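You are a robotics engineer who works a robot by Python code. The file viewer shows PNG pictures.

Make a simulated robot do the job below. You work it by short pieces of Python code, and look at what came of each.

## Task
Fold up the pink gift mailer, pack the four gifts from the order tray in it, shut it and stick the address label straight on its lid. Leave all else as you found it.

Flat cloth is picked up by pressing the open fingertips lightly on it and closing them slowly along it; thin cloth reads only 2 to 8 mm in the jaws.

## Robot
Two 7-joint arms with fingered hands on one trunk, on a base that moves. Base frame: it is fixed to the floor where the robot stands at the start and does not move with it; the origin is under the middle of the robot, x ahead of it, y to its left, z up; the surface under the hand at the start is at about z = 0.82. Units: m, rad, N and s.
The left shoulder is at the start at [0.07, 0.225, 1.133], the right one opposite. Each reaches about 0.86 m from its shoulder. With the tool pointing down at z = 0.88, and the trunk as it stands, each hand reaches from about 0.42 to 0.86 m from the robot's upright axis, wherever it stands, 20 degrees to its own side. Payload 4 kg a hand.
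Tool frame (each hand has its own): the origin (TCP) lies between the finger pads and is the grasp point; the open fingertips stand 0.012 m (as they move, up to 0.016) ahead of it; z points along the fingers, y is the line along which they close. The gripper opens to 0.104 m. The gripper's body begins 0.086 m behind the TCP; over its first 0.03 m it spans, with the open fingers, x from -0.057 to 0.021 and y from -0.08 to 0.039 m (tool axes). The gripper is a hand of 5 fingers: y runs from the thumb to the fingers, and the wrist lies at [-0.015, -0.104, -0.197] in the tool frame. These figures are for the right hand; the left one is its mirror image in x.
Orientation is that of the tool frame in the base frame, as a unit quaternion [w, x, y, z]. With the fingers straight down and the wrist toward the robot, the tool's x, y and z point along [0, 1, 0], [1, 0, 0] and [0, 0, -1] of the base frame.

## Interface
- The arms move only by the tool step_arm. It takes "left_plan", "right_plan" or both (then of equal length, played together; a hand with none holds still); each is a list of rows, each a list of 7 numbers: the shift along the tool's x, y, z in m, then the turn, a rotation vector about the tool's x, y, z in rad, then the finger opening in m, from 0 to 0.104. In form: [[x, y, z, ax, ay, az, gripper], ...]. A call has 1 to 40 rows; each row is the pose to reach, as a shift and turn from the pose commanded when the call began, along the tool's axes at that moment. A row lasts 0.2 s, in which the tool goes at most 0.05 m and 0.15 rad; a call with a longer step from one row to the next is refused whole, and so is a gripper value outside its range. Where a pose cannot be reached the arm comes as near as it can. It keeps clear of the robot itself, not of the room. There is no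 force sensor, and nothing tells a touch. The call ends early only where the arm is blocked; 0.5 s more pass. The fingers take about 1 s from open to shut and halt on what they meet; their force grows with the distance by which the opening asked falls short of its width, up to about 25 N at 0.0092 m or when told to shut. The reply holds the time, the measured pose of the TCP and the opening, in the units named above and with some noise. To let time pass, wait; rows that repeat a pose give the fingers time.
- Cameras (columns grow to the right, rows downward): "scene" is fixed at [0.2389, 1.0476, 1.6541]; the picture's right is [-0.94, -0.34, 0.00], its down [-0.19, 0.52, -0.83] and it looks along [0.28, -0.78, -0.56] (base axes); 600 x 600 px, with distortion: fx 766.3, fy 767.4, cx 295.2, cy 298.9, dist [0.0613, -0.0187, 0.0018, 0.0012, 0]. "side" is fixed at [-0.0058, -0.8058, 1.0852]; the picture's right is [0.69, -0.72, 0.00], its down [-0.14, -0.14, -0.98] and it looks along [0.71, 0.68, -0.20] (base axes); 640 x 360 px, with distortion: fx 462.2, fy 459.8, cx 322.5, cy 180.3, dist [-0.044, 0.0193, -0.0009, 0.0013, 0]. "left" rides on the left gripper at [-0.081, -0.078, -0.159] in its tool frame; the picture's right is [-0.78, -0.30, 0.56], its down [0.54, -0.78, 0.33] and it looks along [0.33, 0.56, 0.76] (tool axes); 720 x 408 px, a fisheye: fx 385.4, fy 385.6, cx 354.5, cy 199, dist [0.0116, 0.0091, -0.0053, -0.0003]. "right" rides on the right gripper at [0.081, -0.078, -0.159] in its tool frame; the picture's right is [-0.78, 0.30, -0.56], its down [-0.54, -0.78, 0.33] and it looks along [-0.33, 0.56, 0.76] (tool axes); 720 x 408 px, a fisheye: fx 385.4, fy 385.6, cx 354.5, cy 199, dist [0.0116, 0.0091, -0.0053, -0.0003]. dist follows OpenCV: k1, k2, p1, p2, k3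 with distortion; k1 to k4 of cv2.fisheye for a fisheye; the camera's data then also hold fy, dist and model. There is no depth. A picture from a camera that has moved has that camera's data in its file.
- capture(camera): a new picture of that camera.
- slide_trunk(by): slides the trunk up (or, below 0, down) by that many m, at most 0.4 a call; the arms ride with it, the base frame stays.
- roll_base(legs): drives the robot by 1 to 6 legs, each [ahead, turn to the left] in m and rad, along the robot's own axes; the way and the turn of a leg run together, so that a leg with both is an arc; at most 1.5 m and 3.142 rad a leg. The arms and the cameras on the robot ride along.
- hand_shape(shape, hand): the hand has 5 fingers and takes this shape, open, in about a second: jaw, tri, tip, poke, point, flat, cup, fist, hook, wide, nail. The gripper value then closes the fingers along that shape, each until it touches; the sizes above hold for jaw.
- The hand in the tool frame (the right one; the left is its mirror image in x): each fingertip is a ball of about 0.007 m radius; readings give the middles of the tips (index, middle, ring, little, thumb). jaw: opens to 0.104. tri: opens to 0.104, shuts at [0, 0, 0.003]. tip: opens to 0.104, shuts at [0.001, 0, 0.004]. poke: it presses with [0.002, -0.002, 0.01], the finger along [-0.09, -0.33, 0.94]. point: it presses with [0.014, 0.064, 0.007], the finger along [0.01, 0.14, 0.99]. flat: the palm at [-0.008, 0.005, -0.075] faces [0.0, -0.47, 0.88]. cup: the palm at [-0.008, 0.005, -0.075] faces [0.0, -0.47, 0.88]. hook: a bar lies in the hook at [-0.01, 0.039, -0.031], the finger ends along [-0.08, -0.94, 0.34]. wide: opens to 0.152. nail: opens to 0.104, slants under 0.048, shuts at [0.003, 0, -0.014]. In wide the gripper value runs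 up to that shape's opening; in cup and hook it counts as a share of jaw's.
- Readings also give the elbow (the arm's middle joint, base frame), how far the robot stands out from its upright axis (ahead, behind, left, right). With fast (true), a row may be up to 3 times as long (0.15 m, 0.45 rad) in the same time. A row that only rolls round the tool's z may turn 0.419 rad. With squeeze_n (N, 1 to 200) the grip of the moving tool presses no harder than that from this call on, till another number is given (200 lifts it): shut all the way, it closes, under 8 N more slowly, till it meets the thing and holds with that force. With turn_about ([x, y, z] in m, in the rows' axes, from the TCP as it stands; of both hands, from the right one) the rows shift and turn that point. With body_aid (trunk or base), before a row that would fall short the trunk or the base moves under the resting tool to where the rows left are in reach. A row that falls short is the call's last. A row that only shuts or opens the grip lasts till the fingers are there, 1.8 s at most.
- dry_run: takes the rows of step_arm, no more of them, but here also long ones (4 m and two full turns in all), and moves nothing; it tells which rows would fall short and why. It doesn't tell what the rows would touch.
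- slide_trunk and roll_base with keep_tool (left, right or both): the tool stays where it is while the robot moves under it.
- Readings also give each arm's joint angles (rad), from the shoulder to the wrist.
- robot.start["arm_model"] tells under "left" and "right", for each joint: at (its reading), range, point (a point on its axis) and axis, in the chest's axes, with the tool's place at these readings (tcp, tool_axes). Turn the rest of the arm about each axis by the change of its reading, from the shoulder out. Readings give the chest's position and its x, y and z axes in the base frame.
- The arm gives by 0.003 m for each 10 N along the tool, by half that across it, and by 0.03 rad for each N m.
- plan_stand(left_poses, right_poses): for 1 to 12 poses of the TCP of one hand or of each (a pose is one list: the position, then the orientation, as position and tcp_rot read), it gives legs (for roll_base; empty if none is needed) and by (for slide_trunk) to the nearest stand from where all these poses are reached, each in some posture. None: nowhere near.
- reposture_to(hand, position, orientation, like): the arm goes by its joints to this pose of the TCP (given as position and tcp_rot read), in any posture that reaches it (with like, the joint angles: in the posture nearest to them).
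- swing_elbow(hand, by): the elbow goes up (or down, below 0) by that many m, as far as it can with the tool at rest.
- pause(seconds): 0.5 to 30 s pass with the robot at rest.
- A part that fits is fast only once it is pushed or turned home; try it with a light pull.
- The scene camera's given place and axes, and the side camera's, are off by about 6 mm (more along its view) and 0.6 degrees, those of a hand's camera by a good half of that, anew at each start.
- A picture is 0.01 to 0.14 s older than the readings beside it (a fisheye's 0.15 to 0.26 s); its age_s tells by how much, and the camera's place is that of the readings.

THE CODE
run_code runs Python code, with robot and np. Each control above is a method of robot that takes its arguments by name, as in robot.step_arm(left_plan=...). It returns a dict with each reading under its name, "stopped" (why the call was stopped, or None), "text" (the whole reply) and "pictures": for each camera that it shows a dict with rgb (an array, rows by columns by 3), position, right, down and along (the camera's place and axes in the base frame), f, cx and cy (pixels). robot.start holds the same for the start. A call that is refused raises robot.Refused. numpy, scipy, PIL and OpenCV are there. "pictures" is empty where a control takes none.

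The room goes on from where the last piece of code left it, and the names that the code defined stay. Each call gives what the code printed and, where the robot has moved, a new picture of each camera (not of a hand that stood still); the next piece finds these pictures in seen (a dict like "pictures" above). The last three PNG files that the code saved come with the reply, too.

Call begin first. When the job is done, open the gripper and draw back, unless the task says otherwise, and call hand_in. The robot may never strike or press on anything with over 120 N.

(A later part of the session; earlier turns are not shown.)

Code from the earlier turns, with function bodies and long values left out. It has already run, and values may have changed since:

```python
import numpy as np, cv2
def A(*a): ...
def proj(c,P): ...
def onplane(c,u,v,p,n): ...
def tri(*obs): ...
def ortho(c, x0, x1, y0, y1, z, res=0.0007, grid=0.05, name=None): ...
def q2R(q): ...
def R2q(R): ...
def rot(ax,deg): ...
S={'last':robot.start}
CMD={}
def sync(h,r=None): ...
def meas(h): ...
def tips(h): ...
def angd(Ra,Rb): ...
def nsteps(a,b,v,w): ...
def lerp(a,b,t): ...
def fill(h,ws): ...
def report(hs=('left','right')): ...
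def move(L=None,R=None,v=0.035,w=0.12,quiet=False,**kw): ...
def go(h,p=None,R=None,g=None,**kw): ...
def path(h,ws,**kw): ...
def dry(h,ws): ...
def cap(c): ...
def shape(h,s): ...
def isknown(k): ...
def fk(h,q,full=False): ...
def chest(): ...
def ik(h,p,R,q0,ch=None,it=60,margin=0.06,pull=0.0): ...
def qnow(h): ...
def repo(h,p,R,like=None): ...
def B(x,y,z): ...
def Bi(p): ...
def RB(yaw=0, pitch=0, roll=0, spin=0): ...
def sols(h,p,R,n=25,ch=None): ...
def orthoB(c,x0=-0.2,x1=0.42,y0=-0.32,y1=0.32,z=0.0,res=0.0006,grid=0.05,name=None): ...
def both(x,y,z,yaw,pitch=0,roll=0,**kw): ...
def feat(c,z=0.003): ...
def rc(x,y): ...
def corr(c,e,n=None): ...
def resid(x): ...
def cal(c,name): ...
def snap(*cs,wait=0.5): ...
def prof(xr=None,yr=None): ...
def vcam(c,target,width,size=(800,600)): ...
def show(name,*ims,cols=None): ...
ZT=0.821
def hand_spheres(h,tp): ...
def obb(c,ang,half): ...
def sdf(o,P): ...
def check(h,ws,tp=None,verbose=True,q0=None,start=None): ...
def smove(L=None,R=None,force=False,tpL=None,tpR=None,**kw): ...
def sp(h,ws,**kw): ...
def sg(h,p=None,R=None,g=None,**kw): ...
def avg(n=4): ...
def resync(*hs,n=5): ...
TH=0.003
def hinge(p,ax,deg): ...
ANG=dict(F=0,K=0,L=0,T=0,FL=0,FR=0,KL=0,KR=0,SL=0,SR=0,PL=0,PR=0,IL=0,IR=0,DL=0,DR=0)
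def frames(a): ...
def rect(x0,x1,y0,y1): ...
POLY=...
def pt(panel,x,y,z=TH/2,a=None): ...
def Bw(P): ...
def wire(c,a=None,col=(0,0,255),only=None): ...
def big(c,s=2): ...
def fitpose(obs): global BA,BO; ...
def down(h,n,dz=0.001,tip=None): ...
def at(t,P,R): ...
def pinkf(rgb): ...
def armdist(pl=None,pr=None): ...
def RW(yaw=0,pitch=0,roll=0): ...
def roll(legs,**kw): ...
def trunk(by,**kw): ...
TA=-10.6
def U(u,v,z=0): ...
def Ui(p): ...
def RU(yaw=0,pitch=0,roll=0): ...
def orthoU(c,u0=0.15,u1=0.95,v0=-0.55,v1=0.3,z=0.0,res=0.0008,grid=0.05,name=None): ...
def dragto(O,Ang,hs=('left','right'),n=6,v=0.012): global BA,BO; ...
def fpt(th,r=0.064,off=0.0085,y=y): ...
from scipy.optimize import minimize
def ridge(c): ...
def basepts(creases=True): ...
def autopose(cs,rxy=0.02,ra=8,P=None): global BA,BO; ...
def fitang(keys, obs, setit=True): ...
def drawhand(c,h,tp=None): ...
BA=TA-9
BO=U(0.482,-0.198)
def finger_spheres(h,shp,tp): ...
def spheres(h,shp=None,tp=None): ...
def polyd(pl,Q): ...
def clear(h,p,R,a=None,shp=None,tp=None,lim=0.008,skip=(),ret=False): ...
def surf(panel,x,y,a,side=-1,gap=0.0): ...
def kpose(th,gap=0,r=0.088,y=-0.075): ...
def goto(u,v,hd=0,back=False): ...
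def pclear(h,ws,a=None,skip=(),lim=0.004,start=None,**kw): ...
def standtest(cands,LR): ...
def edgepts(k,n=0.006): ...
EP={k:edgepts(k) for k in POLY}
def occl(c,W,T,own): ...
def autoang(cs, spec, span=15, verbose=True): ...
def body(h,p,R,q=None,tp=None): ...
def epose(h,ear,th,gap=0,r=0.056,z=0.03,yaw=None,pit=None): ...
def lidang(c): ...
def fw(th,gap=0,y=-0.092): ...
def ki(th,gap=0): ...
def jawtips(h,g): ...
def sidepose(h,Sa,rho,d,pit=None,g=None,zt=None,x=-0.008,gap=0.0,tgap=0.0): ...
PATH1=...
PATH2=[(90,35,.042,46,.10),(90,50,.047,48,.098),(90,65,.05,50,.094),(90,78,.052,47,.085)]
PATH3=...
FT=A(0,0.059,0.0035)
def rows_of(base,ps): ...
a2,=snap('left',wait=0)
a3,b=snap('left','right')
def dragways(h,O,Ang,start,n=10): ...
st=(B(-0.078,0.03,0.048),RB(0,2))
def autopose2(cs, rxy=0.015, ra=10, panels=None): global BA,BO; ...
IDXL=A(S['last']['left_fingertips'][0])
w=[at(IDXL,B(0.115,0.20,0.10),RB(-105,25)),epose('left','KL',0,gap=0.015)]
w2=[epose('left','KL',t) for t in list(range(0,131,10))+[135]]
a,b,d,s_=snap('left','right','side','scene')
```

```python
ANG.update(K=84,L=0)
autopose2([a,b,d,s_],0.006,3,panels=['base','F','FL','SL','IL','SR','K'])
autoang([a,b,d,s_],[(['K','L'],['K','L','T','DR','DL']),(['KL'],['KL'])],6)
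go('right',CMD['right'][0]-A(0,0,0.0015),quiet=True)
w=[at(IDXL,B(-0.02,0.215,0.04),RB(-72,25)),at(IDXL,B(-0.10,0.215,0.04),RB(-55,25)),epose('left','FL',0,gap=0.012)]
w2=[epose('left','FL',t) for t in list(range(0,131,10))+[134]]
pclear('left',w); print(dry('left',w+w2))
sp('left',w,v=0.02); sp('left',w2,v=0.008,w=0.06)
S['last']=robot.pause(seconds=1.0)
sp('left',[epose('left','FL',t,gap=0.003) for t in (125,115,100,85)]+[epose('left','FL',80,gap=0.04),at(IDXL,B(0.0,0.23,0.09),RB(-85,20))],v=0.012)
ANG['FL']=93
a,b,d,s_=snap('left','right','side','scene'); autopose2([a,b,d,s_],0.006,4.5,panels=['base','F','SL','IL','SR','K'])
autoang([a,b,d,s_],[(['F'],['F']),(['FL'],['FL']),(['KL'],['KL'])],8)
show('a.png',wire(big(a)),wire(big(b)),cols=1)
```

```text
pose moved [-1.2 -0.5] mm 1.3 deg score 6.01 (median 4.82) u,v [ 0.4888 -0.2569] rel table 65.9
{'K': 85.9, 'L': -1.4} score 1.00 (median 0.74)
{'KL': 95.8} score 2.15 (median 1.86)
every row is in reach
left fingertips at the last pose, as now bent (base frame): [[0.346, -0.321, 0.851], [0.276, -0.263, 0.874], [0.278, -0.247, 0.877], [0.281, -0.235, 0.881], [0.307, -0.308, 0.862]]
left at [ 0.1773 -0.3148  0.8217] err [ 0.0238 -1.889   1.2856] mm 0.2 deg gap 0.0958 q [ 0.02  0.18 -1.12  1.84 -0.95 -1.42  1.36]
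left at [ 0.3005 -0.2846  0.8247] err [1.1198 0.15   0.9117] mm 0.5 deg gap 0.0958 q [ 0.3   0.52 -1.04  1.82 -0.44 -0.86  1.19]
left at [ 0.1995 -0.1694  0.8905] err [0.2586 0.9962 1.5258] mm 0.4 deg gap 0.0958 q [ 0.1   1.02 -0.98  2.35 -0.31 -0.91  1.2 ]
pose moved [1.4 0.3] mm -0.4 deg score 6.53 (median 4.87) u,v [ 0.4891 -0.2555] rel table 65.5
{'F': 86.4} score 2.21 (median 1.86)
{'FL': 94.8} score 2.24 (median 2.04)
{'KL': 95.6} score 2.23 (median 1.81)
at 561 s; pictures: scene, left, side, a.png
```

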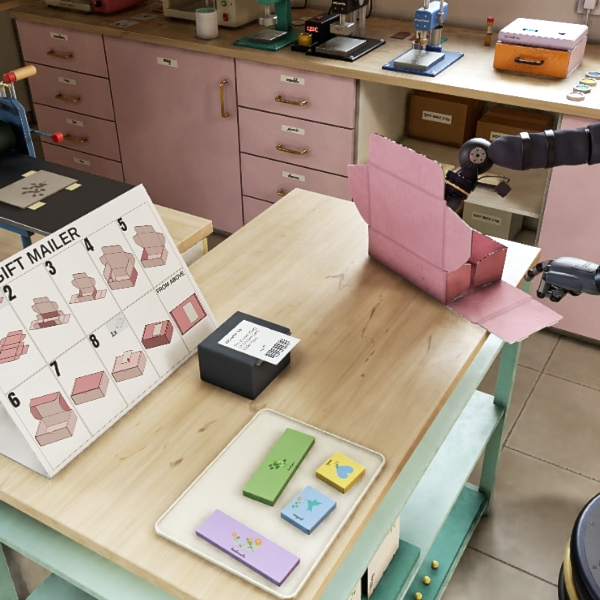

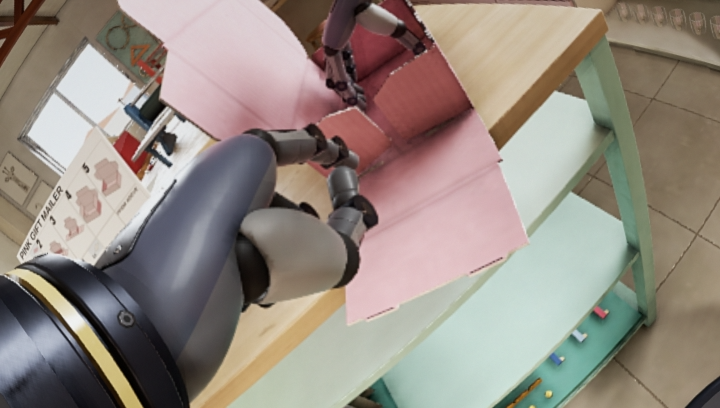

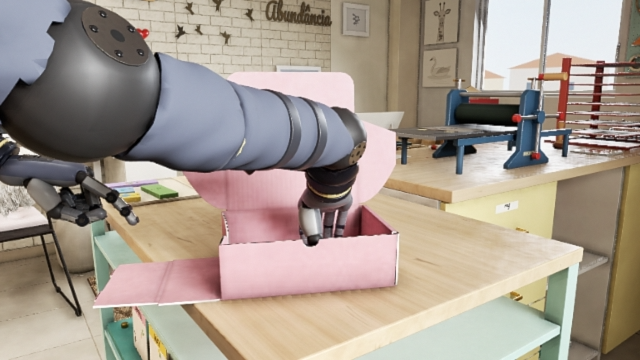

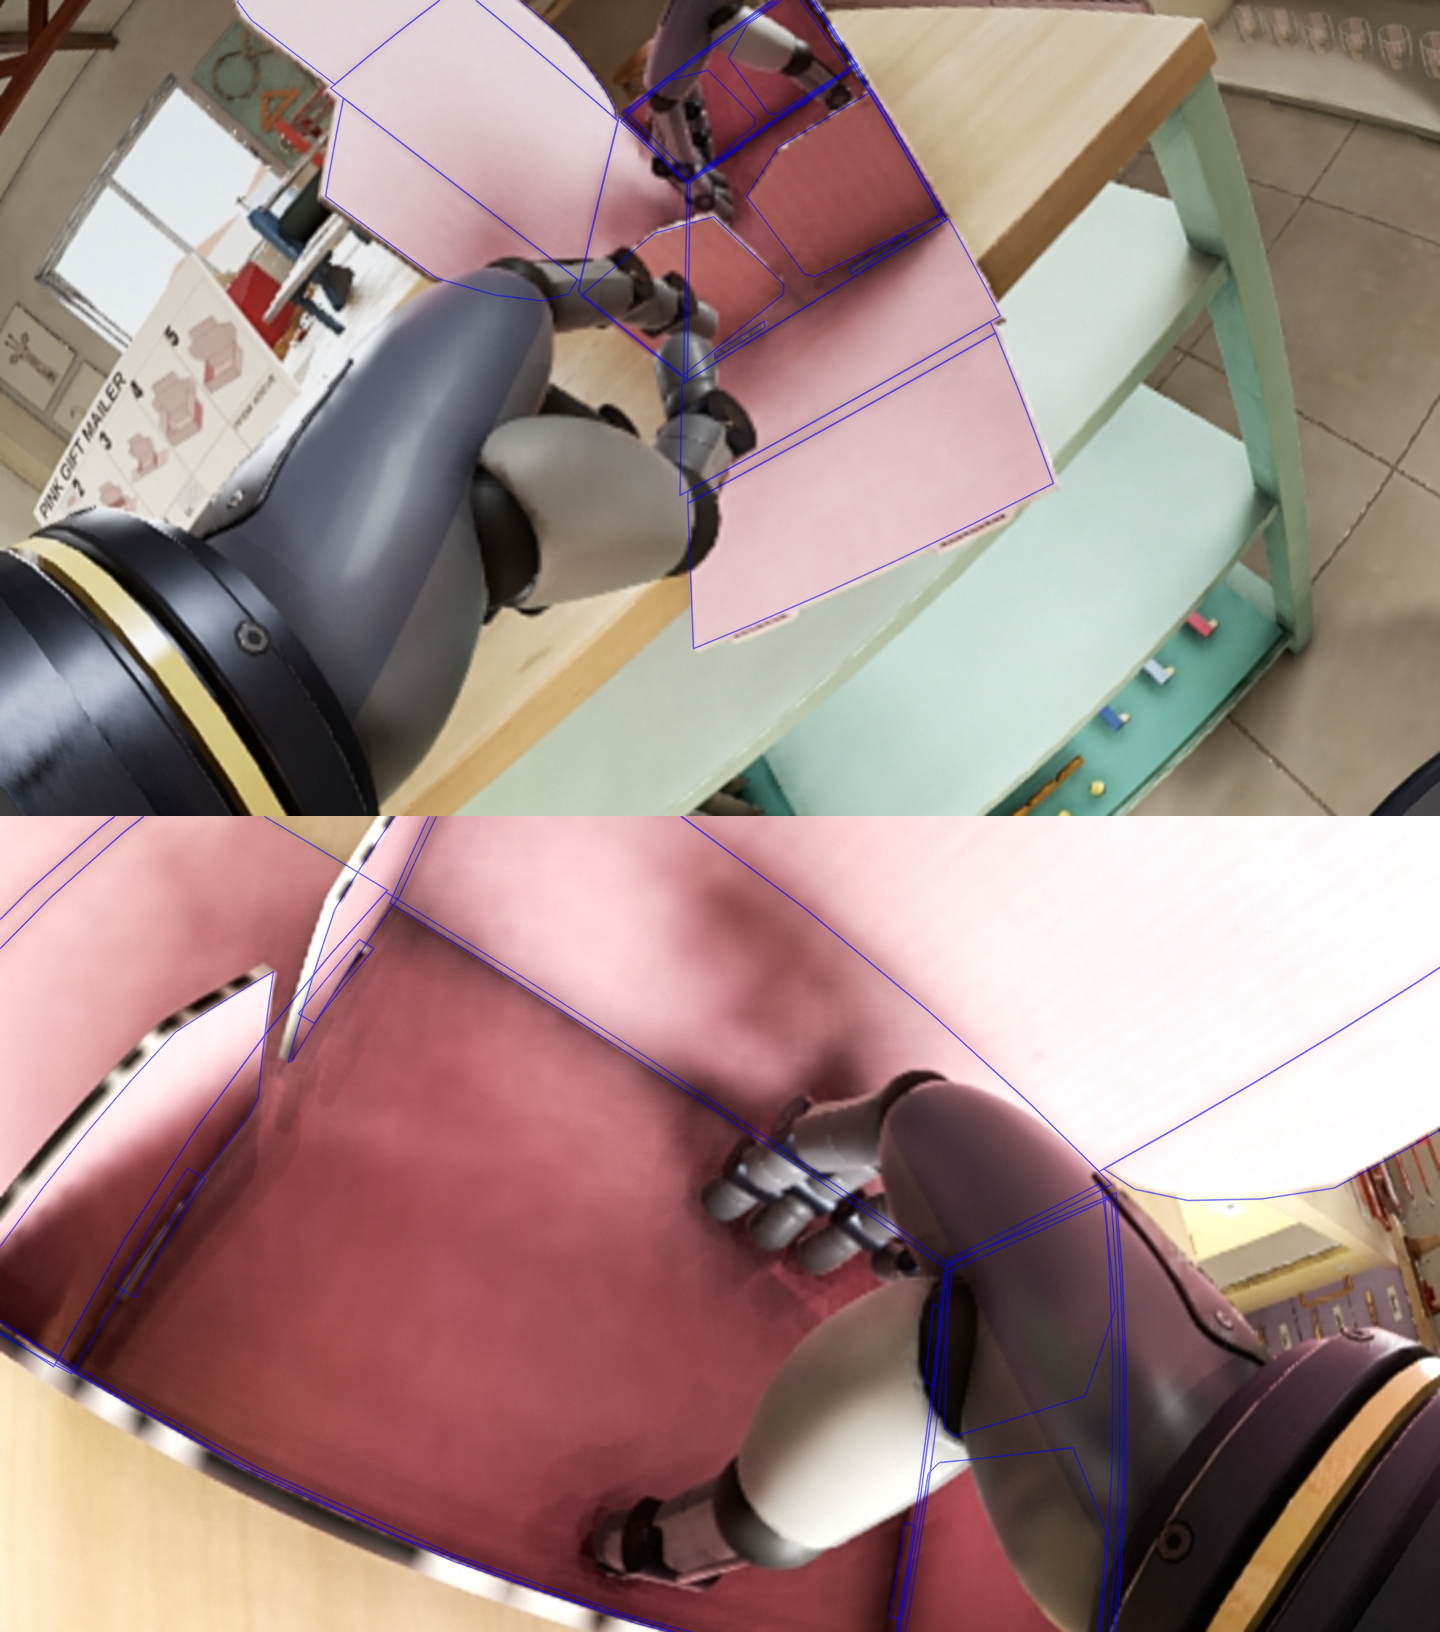

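```python
sp('left',[at(IDXL,B(-0.008,0.25,0.12),RB(-90,35))])
shape('left','jaw'); resync('left',n=1)
w=[at(FT,B(-0.008,0.29,0.11),RB(-90,52)),at(FT,B(-0.008,0.305,0.02),RB(-90,75)),at(FT,B(-0.008,0.305,-0.03),RB(-90,84)),sidepose('left',*PATH1[0],gap=0.02)[0]]
pclear('left',w)
for q in PATH1+PATH2+PATH3:
    ww,aa=sidepose('left',*q); c_=clear('left',ww[0],ww[1],aa,'jaw',jawtips('left',ww[2]),lim=0.004,skip=('tip0','tip1','tip2','tip4','tip3'))+clear('right',*meas('right'),aa,skip=('tip0','tip1','tip2','tip4'),lim=0.004)
    if c_: print(q[:2],c_)
check('left',w+[sidepose('left',*q)[0] for q in PATH1+PATH2+PATH3]); txt=dry('left',w+[sidepose('left',*q)[0] for q in PATH1+PATH2+PATH3]); print(txt)
assert txt.startswith('every')
sp('left',w,v=0.025)
sp('left',[sidepose('left',*q)[0] for q in PATH1],v=0.008,w=0.06)
a,b,d=snap('left','right','side'); ANG.update(sidepose('left',*PATH1[-1])[1])
show('a.png',wire(a),wire(b))
```

```text
left at [ 0.1892 -0.1643  0.9046] err [-1.0581 -1.1983  0.235 ] mm 0.2 deg gap 0.0958 q [-0.14  1.1  -0.87  2.31 -0.91 -0.64  1.61]
left at [ 0.1893 -0.1644  0.9048] err [-0.9581 -1.2983  0.435 ] mm 0.2 deg gap 0.0949 q [-0.14  1.1  -0.87  2.31 -0.91 -0.65  1.6 ]
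(0, 0) [(-3.7, 'IL', 'f2dip')]
(5, 8) [(-0.5, 'IL', 'f1dip')]
(12, 14) [(2.0, 'IL', 'f1dip')]
(22, 17) [(3.9, 'IL', 'f1dip')]
left check: ikerr 0.0075 (first 3) jointmargin 0.02 qend [ 1.55  0.43 -2.27  1.68  0.57 -0.64  1.55] {('table', 'tip'): (0.0104, 'tip4', 21)} 
every row is in reach
left fingertips at the last pose, as now bent (base frame): [[0.382, -0.319, 0.846], [0.393, -0.305, 0.845], [0.403, -0.293, 0.849], [0.407, -0.276, 0.866], [0.29, -0.247, 0.849]]
left check: ikerr 0.0075 (first 3) jointmargin 0.02 qend [ 0.37  0.2  -2.02  0.48 -1.57 -1.85  2.98] {} 
Traceback (most recent call last):
  File "code76", line 11, in <module>
    sp('left',w,v=0.025)
    ~~^^^^^^^^^^^^^^^^^^
RuntimeError: path check failed
at 565 s; pictures: scene, left, side
```

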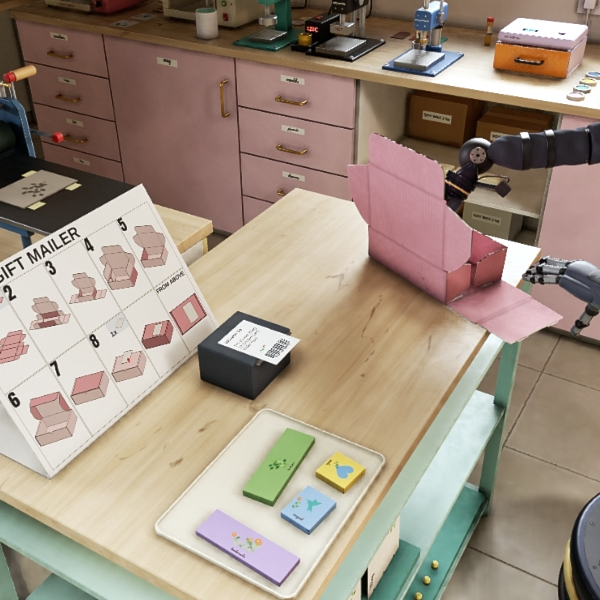

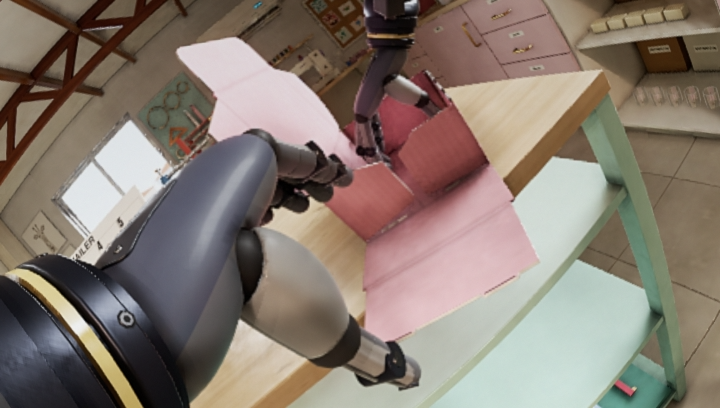

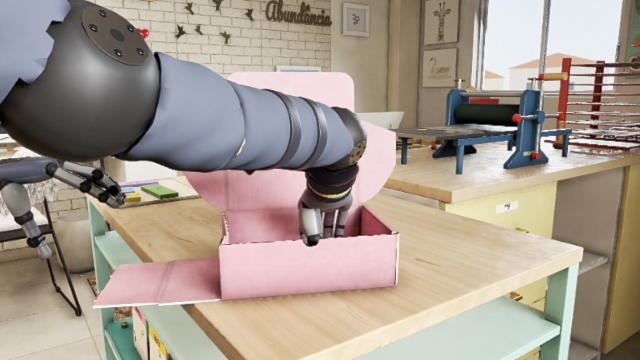

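```python
print(Ui(S['last']['left_elbow']))
S['last']=robot.swing_elbow(hand='left',by=-0.13); print(Ui(S['last']['left_elbow']),qnow('left')); report(['left'])
check('left',w+[sidepose('left',*q)[0] for q in PATH1+PATH2+PATH3]); print(dry('left',w+[sidepose('left',*q)[0] for q in PATH1+PATH2+PATH3]))
```

```text
[-0.0967  0.2312  0.2846]
[-0.2525  0.068   0.1869] [-0.625  0.384 -0.089  2.307  0.52  -0.38  -0.276]
left at [ 0.1891 -0.1645  0.9047] err [-0.2 -0.1 -0.1] mm 0.1 deg gap 0.0949 q [-0.62  0.38 -0.09  2.31  0.52 -0.38 -0.28]
left check: ikerr 0.0003 (first None) jointmargin 0.17 qend [ 0.24 -0.11 -0.2   1.68  0.07 -1.31 -0.21] {('table', 'tip'): (0.0104, 'tip4', 21)} 
every row is in reach
left fingertips at the last pose, as now bent (base frame): [[0.382, -0.319, 0.846], [0.393, -0.305, 0.845], [0.403, -0.293, 0.849], [0.409, -0.278, 0.868], [0.29, -0.247, 0.849]]
at 570 s; pictures: scene, side
```

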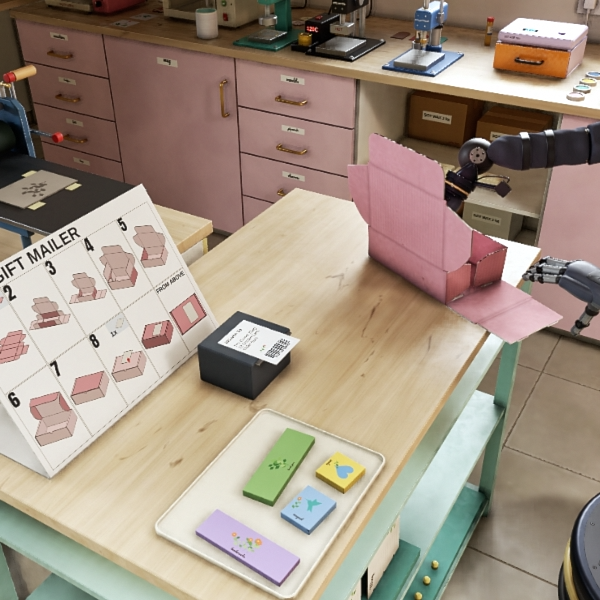

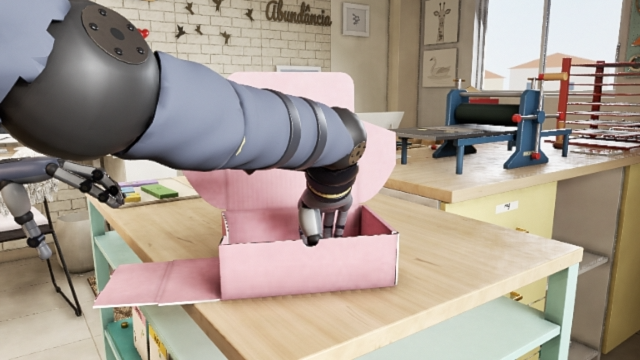

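```python
sp('left',w,v=0.025)
sp('left',[sidepose('left',*q)[0] for q in PATH1],v=0.008,w=0.06)
a,b,d,s_=snap('left','right','side','scene'); ANG.update(sidepose('left',*PATH1[-1])[1])
autopose2([a,b,d,s_],0.006,3,panels=['base','F','SL','SR','K','L'])
show('a.png',wire(a),wire(b))
```

```text
left at [ 0.2307 -0.2057  0.7356] err [ 1.449   1.3422 -0.0891] mm 0.4 deg gap 0.0949 q [ 0.21  0.04 -0.61  0.16  0.24  1.78  0.09]
left at [ 0.3009 -0.2543  0.9014] err [ 1.215   2.2972 -0.7639] mm 0.6 deg gap 0.0961 q [-0.21  0.22 -0.28  1.96  0.41 -0.26 -0.26]
pose moved [-1.3 -0.3] mm -0.3 deg score 6.84 (median 5.37) u,v [ 0.4889 -0.2569] rel table 65.2
at 583 s; pictures: scene, left, side, a.png
```

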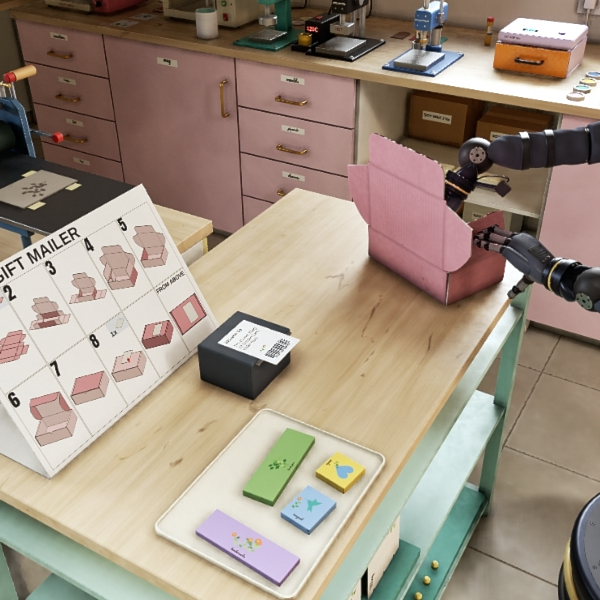

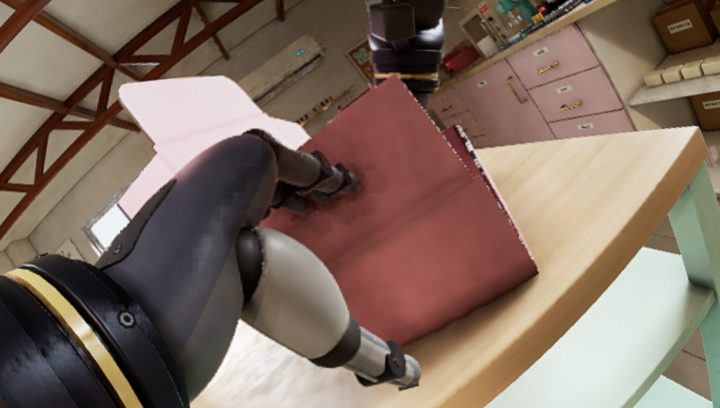

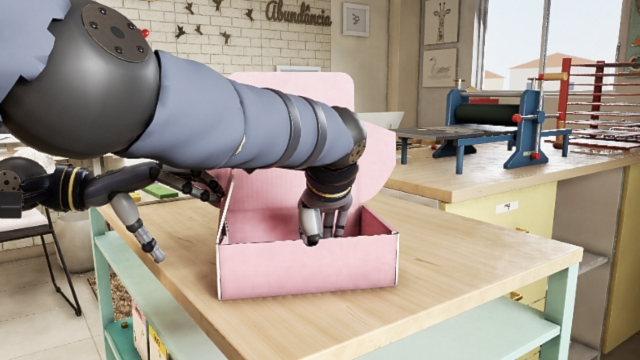

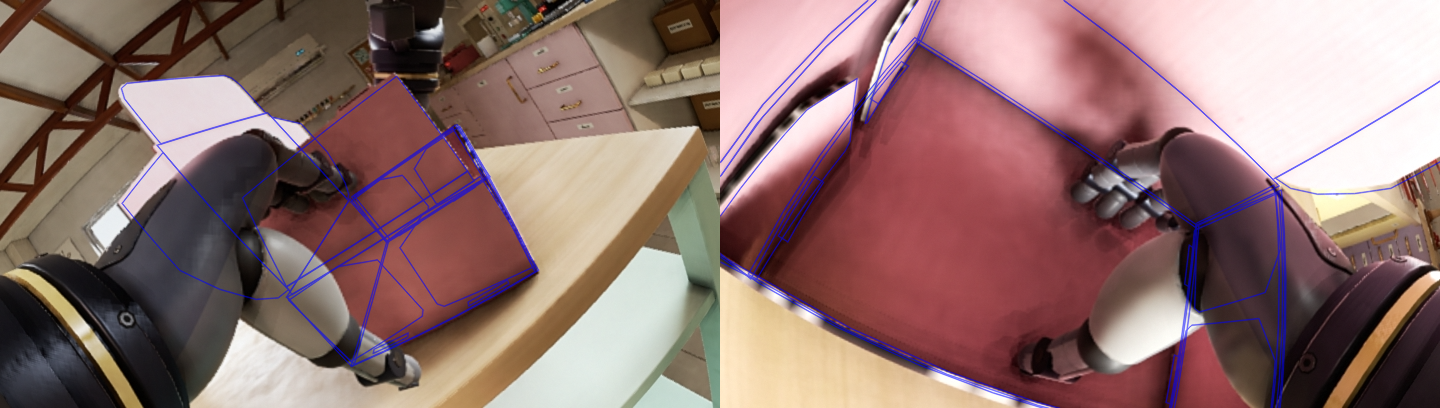

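```python
sp('left',[sidepose('left',*q)[0] for q in PATH2+PATH3[:1]],v=0.006,w=0.05)
b1,=snap('right'); A1=sidepose('left',*PATH3[0])[1]
sp('left',[sidepose('left',*q)[0] for q in PATH3[1:7]],v=0.004,w=0.04)
b2,=snap('right'); A2=sidepose('left',*PATH3[6])[1]; print(Bi(tips('left'))[[0,1,4]].round(4).tolist())
p0=B(-0.008,0.1138,0.0283)
for dz,pit,g in ((0.002,3,0.016),(0.003,4,0),(0.004,10,0),(0.005,16,0),(0.005,21,0)):
    go('left',p0+A(0,0,dz),RB(-90,pit),g,v=0.003,w=0.04,quiet=True); S['last']=robot.pause(seconds=0.6); print(pit,S['last']['left_finger_gap'],((meas('left')[0]-CMD['left'][0])*1000).round(1),Bi(tips('left'))[[0,1,4]].round(4).tolist())
b3,=snap('right',wait=0); ANG.update(SL=90,PL=90,IL=90,FL=90,KL=90,FR=90,KR=90)
show('a.png',wire(b1,A1,only=['base','IL']),wire(b2,A2,only=['base','IL']),b3,wire(b3,only=['base','IL']),cols=2)
```

```text
left at [ 0.3513 -0.2918  0.8858] err [0.5017 1.7901 0.9426] mm 0.7 deg gap 0.068 q [-0.02  0.13 -0.31  1.76  0.38 -0.33 -0.26]
left at [ 0.343  -0.2863  0.8534] err [0.6287 1.2968 0.4279] mm 0.4 deg gap 0.0301 q [ 0.26  0.22 -0.49  1.74  0.23 -1.05  0.13]
[[-0.0129, 0.0859, 0.0331], [0.0038, 0.0838, 0.0339], [-0.0061, 0.1195, 0.0279]]
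3 0.0221 [3.9 0.8 3.2] [[-0.0112, 0.0908, 0.0315], [0.0067, 0.0902, 0.0305], [-0.005, 0.1217, 0.0306]]
4 0.0194 [3.2 0.9 2.8] [[-0.0113, 0.0921, 0.0314], [0.0054, 0.0925, 0.0324], [-0.0065, 0.1222, 0.0313]]
10 0.0129 [0.7 2.4 1. ] [[-0.0117, 0.1013, 0.0335], [0.0058, 0.0998, 0.0331], [-0.0076, 0.1201, 0.0312]]
16 0.0114 [2.  2.7 1. ] [[-0.012, 0.1004, 0.035], [0.0069, 0.099, 0.0355], [-0.0067, 0.119, 0.0317]]
21 0.0107 [ 2.   2.7 -0.9] [[-0.0121, 0.1005, 0.0341], [0.0066, 0.1009, 0.034], [-0.0066, 0.1188, 0.0294]]
at 603 s; pictures: scene, left, side, a.png
```

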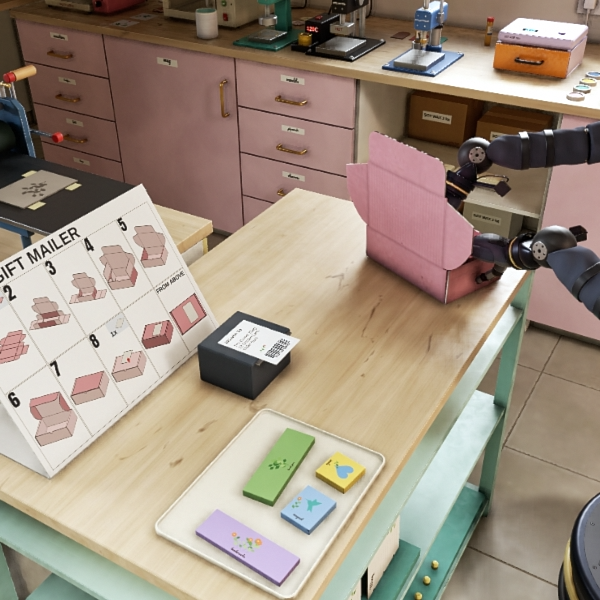

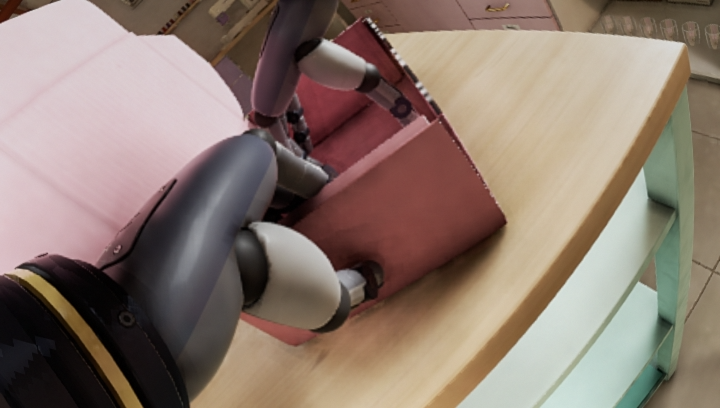

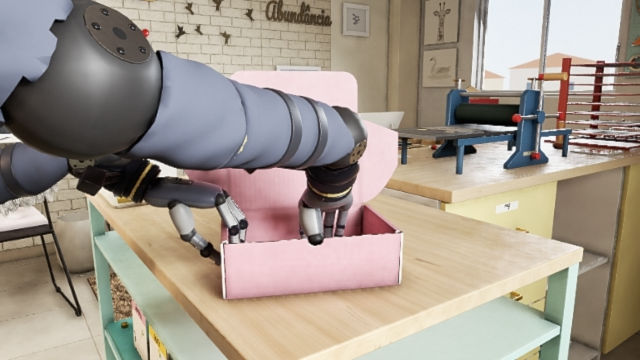

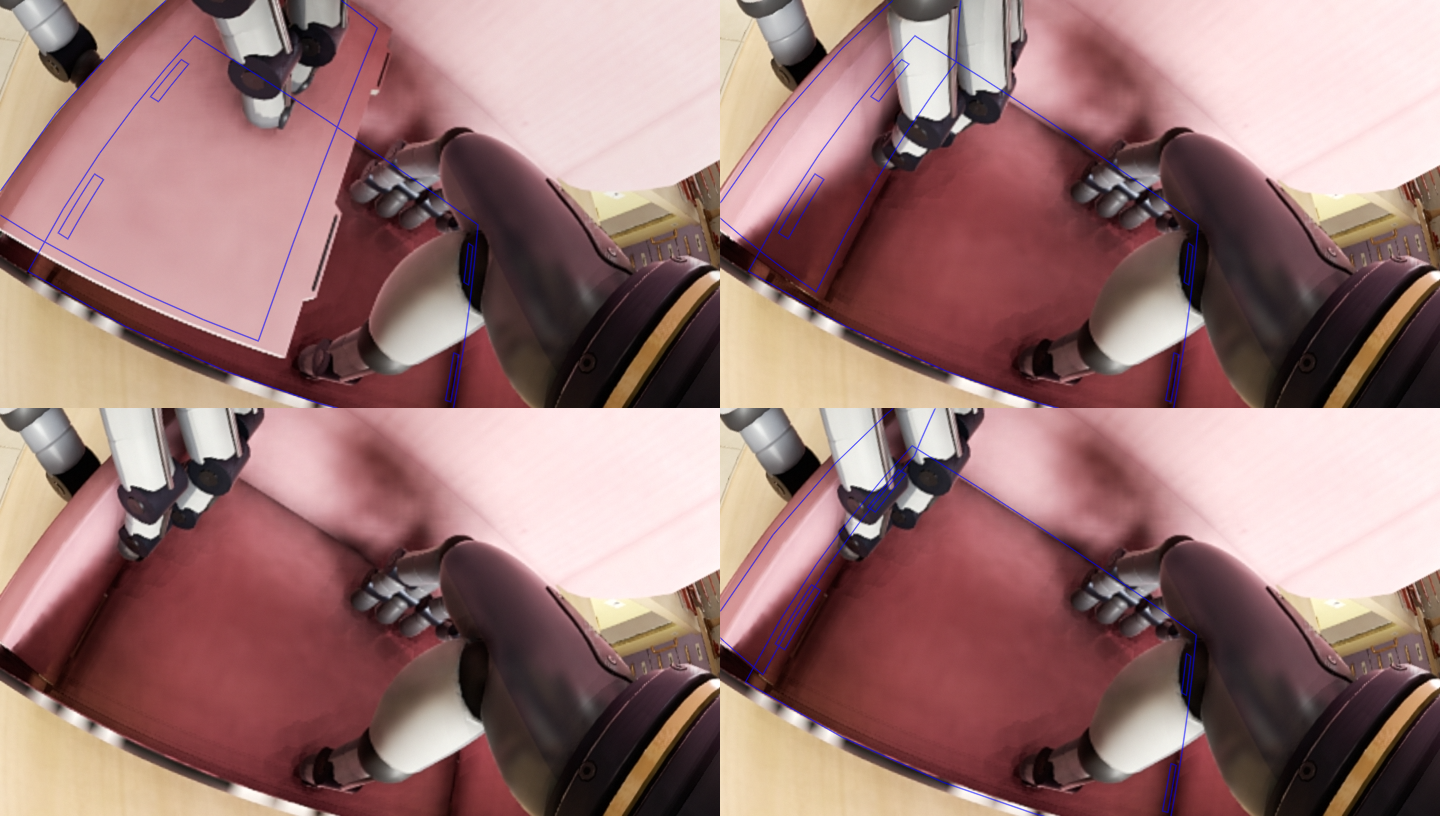

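```python
for dz,pit in ((0.004,12),(0.003,3)):
    go('left',p0+A(0,0,dz),RB(-90,pit),0.0,v=0.003,w=0.04,quiet=True); S['last']=robot.pause(seconds=0.6); print(S['last']['left_finger_gap'])
for g in (0.014,0.022,0.04): go('left',g=g,quiet=True)
b1,=snap('right')
sp('left',[(CMD['left'][0]+A(0,0,0.085),RB(-90,5)),(B(-0.03,0.19,0.14),RB(-80,15))],v=0.02)
sp('right',[(CMD['right'][0]+A(0,0,0.01),None,0.07),(B(-0.012,-0.022,0.11),),(B(-0.06,-0.06,0.13),RB(10,5))],v=0.02)
a,b,d,s_=snap('left','right','side','scene')
autopose2([a,b,d,s_],0.009,3,panels=['base','F','SL','SR','K','L'])
autoang([a,b,d,s_],[(['K','L'],['K','L','T','DR','DL']),(['F'],['F'])],6)
show('a.png',b1,wire(b),a,wire(a),cols=2)
```

```text
0.0108
0.01
left at [ 0.2621 -0.2554  0.9624] err [1.0518 1.3563 1.4   ] mm 0.4 deg gap 0.0392 q [ 0.1   0.24 -0.5   2.28 -0.02 -1.38  0.36]
right at [ 0.4458 -0.4253  0.9534] err [-1.5914  0.7969  2.4   ] mm 0.2 deg gap 0.0705 q [ 1.08  0.14 -0.68  0.74  1.28 -1.28 -1.07]
pose moved [ 0.7 -3.8] mm 0.9 deg score 7.08 (median 4.95) u,v [ 0.4926 -0.2578] rel table 66.1
{'K': 86.2, 'L': 0.8} score 1.18 (median 0.91)
{'F': 88.0} score 2.63 (median 2.25)
at 616 s; pictures: scene, right, left, side, a.png
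```

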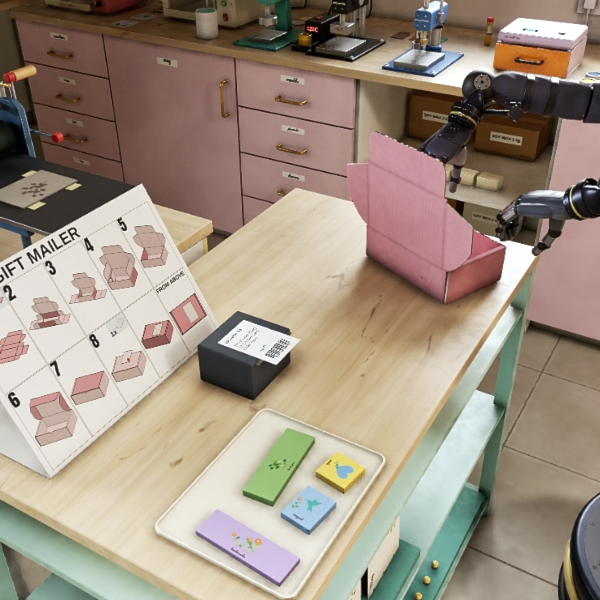

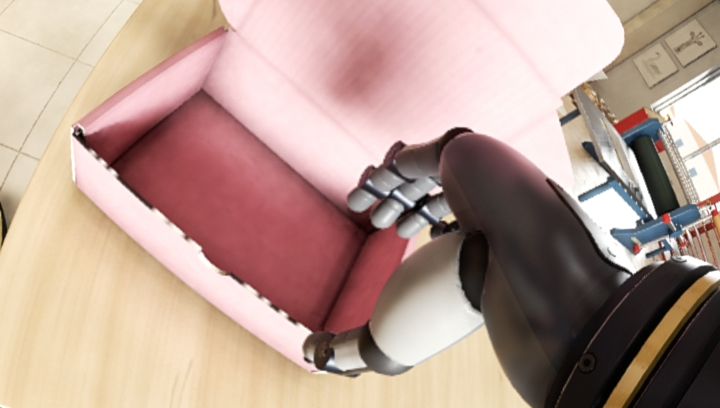

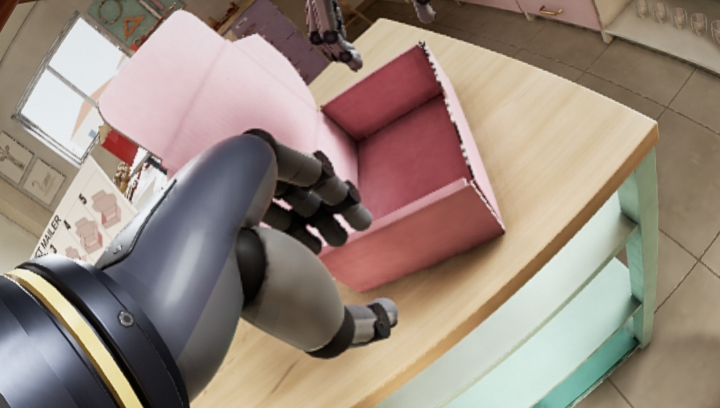

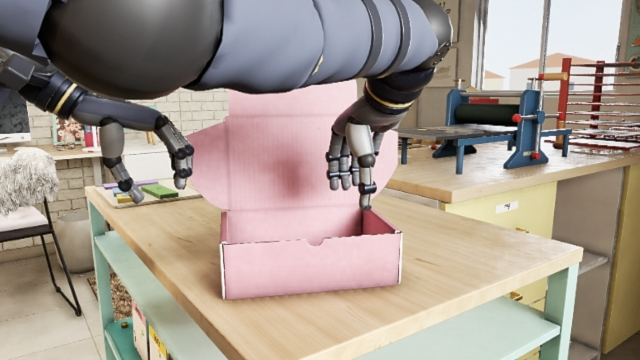

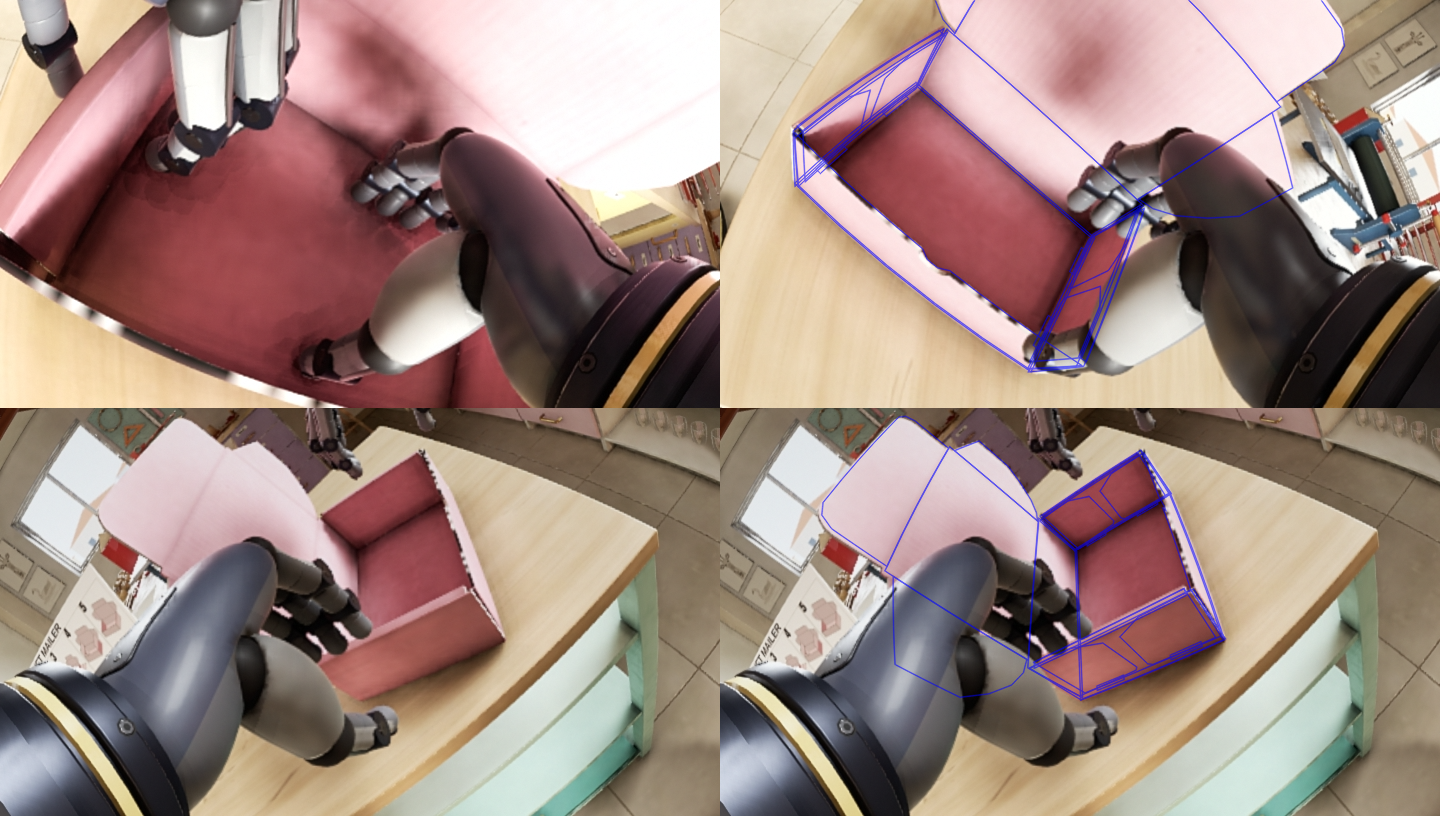

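```python
def enh(im):
    f=im.astype(np.float32); lo,hi=np.percentile(f[f.sum(2)>0],[1,97]); return (255*np.clip((f-lo)/(hi-lo),0,1)**0.6).astype(np.uint8)
def marks(c,segs,col=(0,255,0)):
    im=c['rgb'].copy()
    for s in segs:
        for p in s:
            uv=proj(c,B(*p))
            if np.abs(uv).max()<4000: cv2.circle(im,tuple((uv*16).astype(int)),24,col,-1,cv2.LINE_AA,4)
    return im
slot=lambda s:[[(x,s*y,TH) for x in (-.056,-.025,.025,.056) for y in (.109,.114)]]
v1=vcam(b1,B(-0.02,0.105,0.005),0.13,(700,600)); v1['rgb']=enh(v1['rgb']); i1=marks(v1,slot(1))
v3=vcam(b3,B(-0.02,0.105,0.005),0.13,(700,600)); v3['rgb']=enh(v3['rgb']); i3=marks(v3,slot(1))
keep=(BO.copy(),BA); BO=U(0.5014,-0.3038); BA=TA-64.7
v2=vcam(a3,B(-0.02,-0.105,0.005),0.13,(700,600)); v2['rgb']=enh(v2['rgb']); i2=marks(v2,slot(-1))
v4=vcam(a2,B(-0.02,-0.105,0.005),0.13,(700,600)); v4['rgb']=enh(v4['rgb']); i4=marks(v4,slot(-1))
BO,BA=keep
show('a.png',i3,i4,i1,i2,cols=2)
```

```text
at 616 s; pictures: a.png
```

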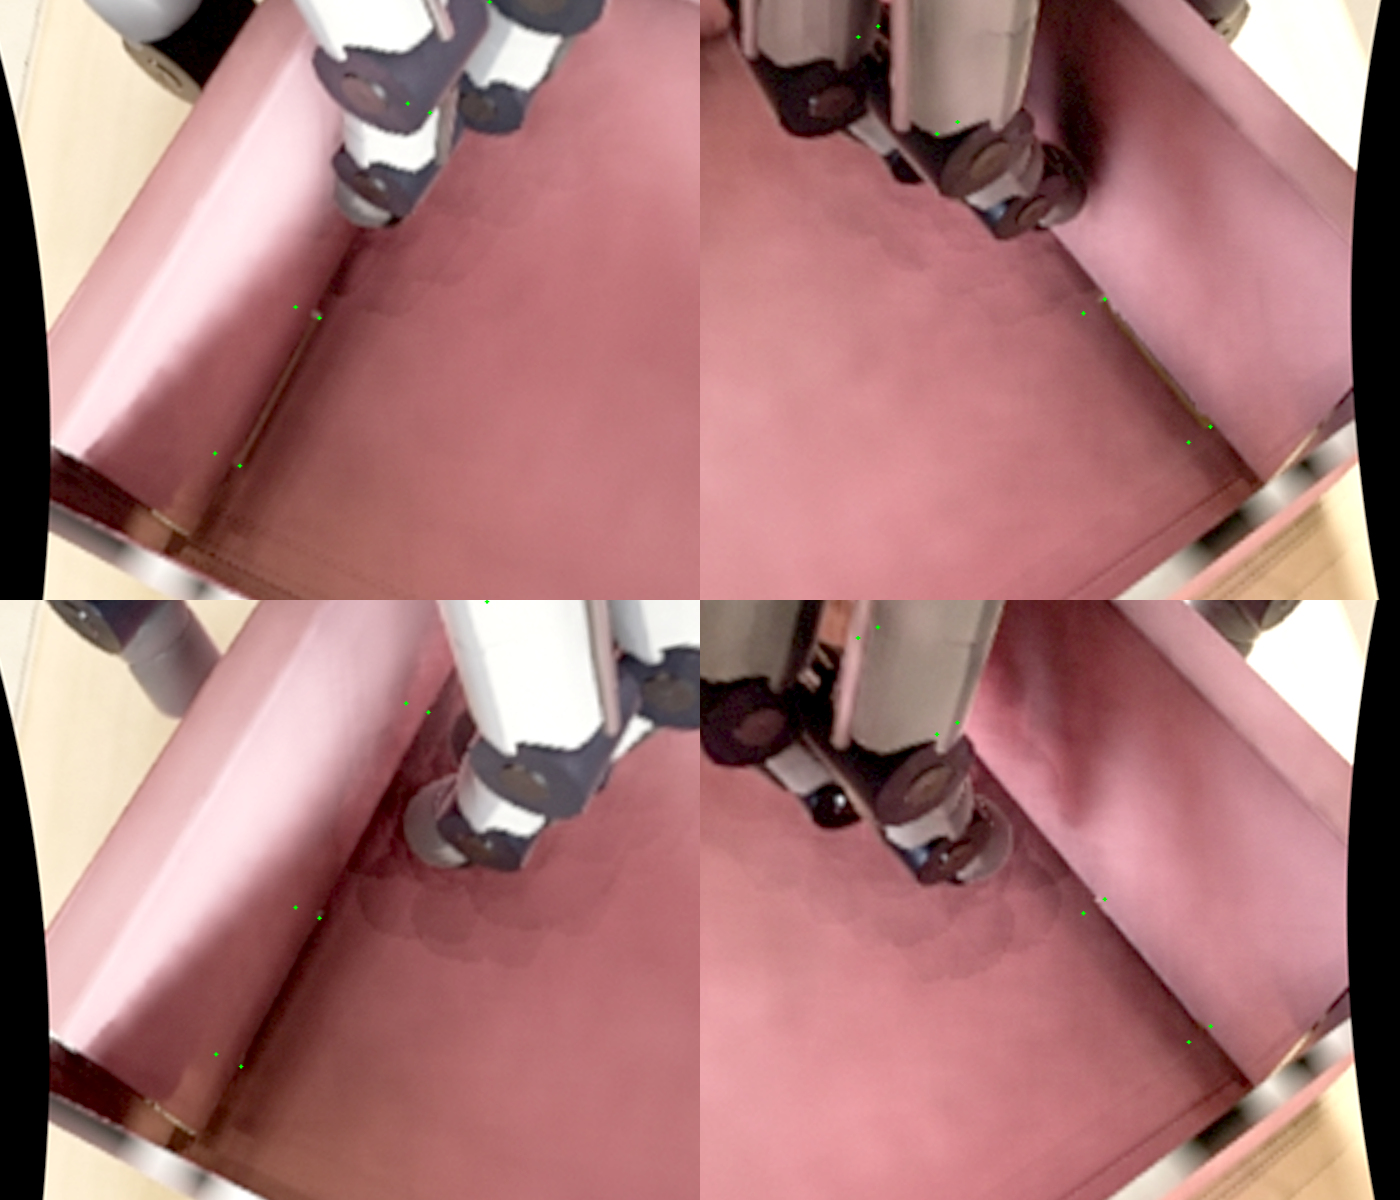

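```python
sp('left',[(U(0.25,0.12,0.2),RU(0,15),0.104)])
w=[(B(-0.079,-0.03,0.115),RB(0,2),0.05),(B(-0.078,-0.03,0.048),)]
pclear('right',w,tp=jawtips('right',0.05)); st=(B(-0.078,-0.03,0.048),RB(0,2))
check('right',w+dragways('right',U(0.45,-0.13),TA,st))
sp('right',w,v=0.015); go('right',g=0.0,squeeze_n=20); S['last']=robot.pause(seconds=0.6)
dragto(U(0.45,-0.13),TA,hs=('right',),v=0.012)
go('right',g=0.05,squeeze_n=200); S['last']=robot.pause(seconds=0.5)
sp('right',[(CMD['right'][0]+A(0,0,0.075),),(U(0.30,-0.33,0.18),RU(20,10))],v=0.025)
b,d,s_=snap('right','side','scene'); autopose2([b,d,s_],0.015,9,panels=['base','F','SL','SR','K','L','DL','DR','T'])
show('a.png',wire(b),cv2.resize(wire(d),(725,408)))
```

```text
left at [0.268  0.0744 1.0205] err [ 0.192   2.4356 -0.5   ] mm 0.5 deg gap 0.0979 q [-0.43  0.7   0.64  2.35  0.84 -1.19  0.15]
right check: ikerr 0.0001 (first None) jointmargin 0.19 qend [ 0.55 -0.21 -0.91  1.34 -0.24 -1.42  0.93] {} 
right at [ 0.4157 -0.4255  0.8733] err [-1.5594 -0.1837  4.3   ] mm 0.3 deg gap 0.0493 q [ 0.89  0.2  -0.75  0.93  1.17 -1.11 -0.86]
right at [ 0.4164 -0.4249  0.8719] err [-0.8594  0.4163  2.9   ] mm 0.4 deg gap 0.0 q [ 0.89  0.2  -0.75  0.93  1.17 -1.11 -0.86]
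right at [ 0.333  -0.226   0.8714] err [-3.2197 -0.3004  2.4   ] mm 0.4 deg gap 0.0 q [ 0.68 -0.13 -1.1   1.36 -0.06 -1.46  1.1 ]
right at [ 0.333  -0.2261  0.8716] err [-3.2197 -0.4004  2.6   ] mm 0.5 deg gap 0.0489 q [ 0.68 -0.13 -1.1   1.36 -0.06 -1.46  1.09]
right at [ 0.2311 -0.3817  1.0048] err [-3.0767 -2.1459  3.8   ] mm 0.3 deg gap 0.0489 q [ 0.9   0.64 -1.2   2.28  0.39 -1.45  1.05]
pose moved [ -0.5 -12.9] mm -5.3 deg score 4.54 (median 2.76) u,v [ 0.4495 -0.1429] rel table -5.3
at 636 s; pictures: scene, right, left, side, a.png
```

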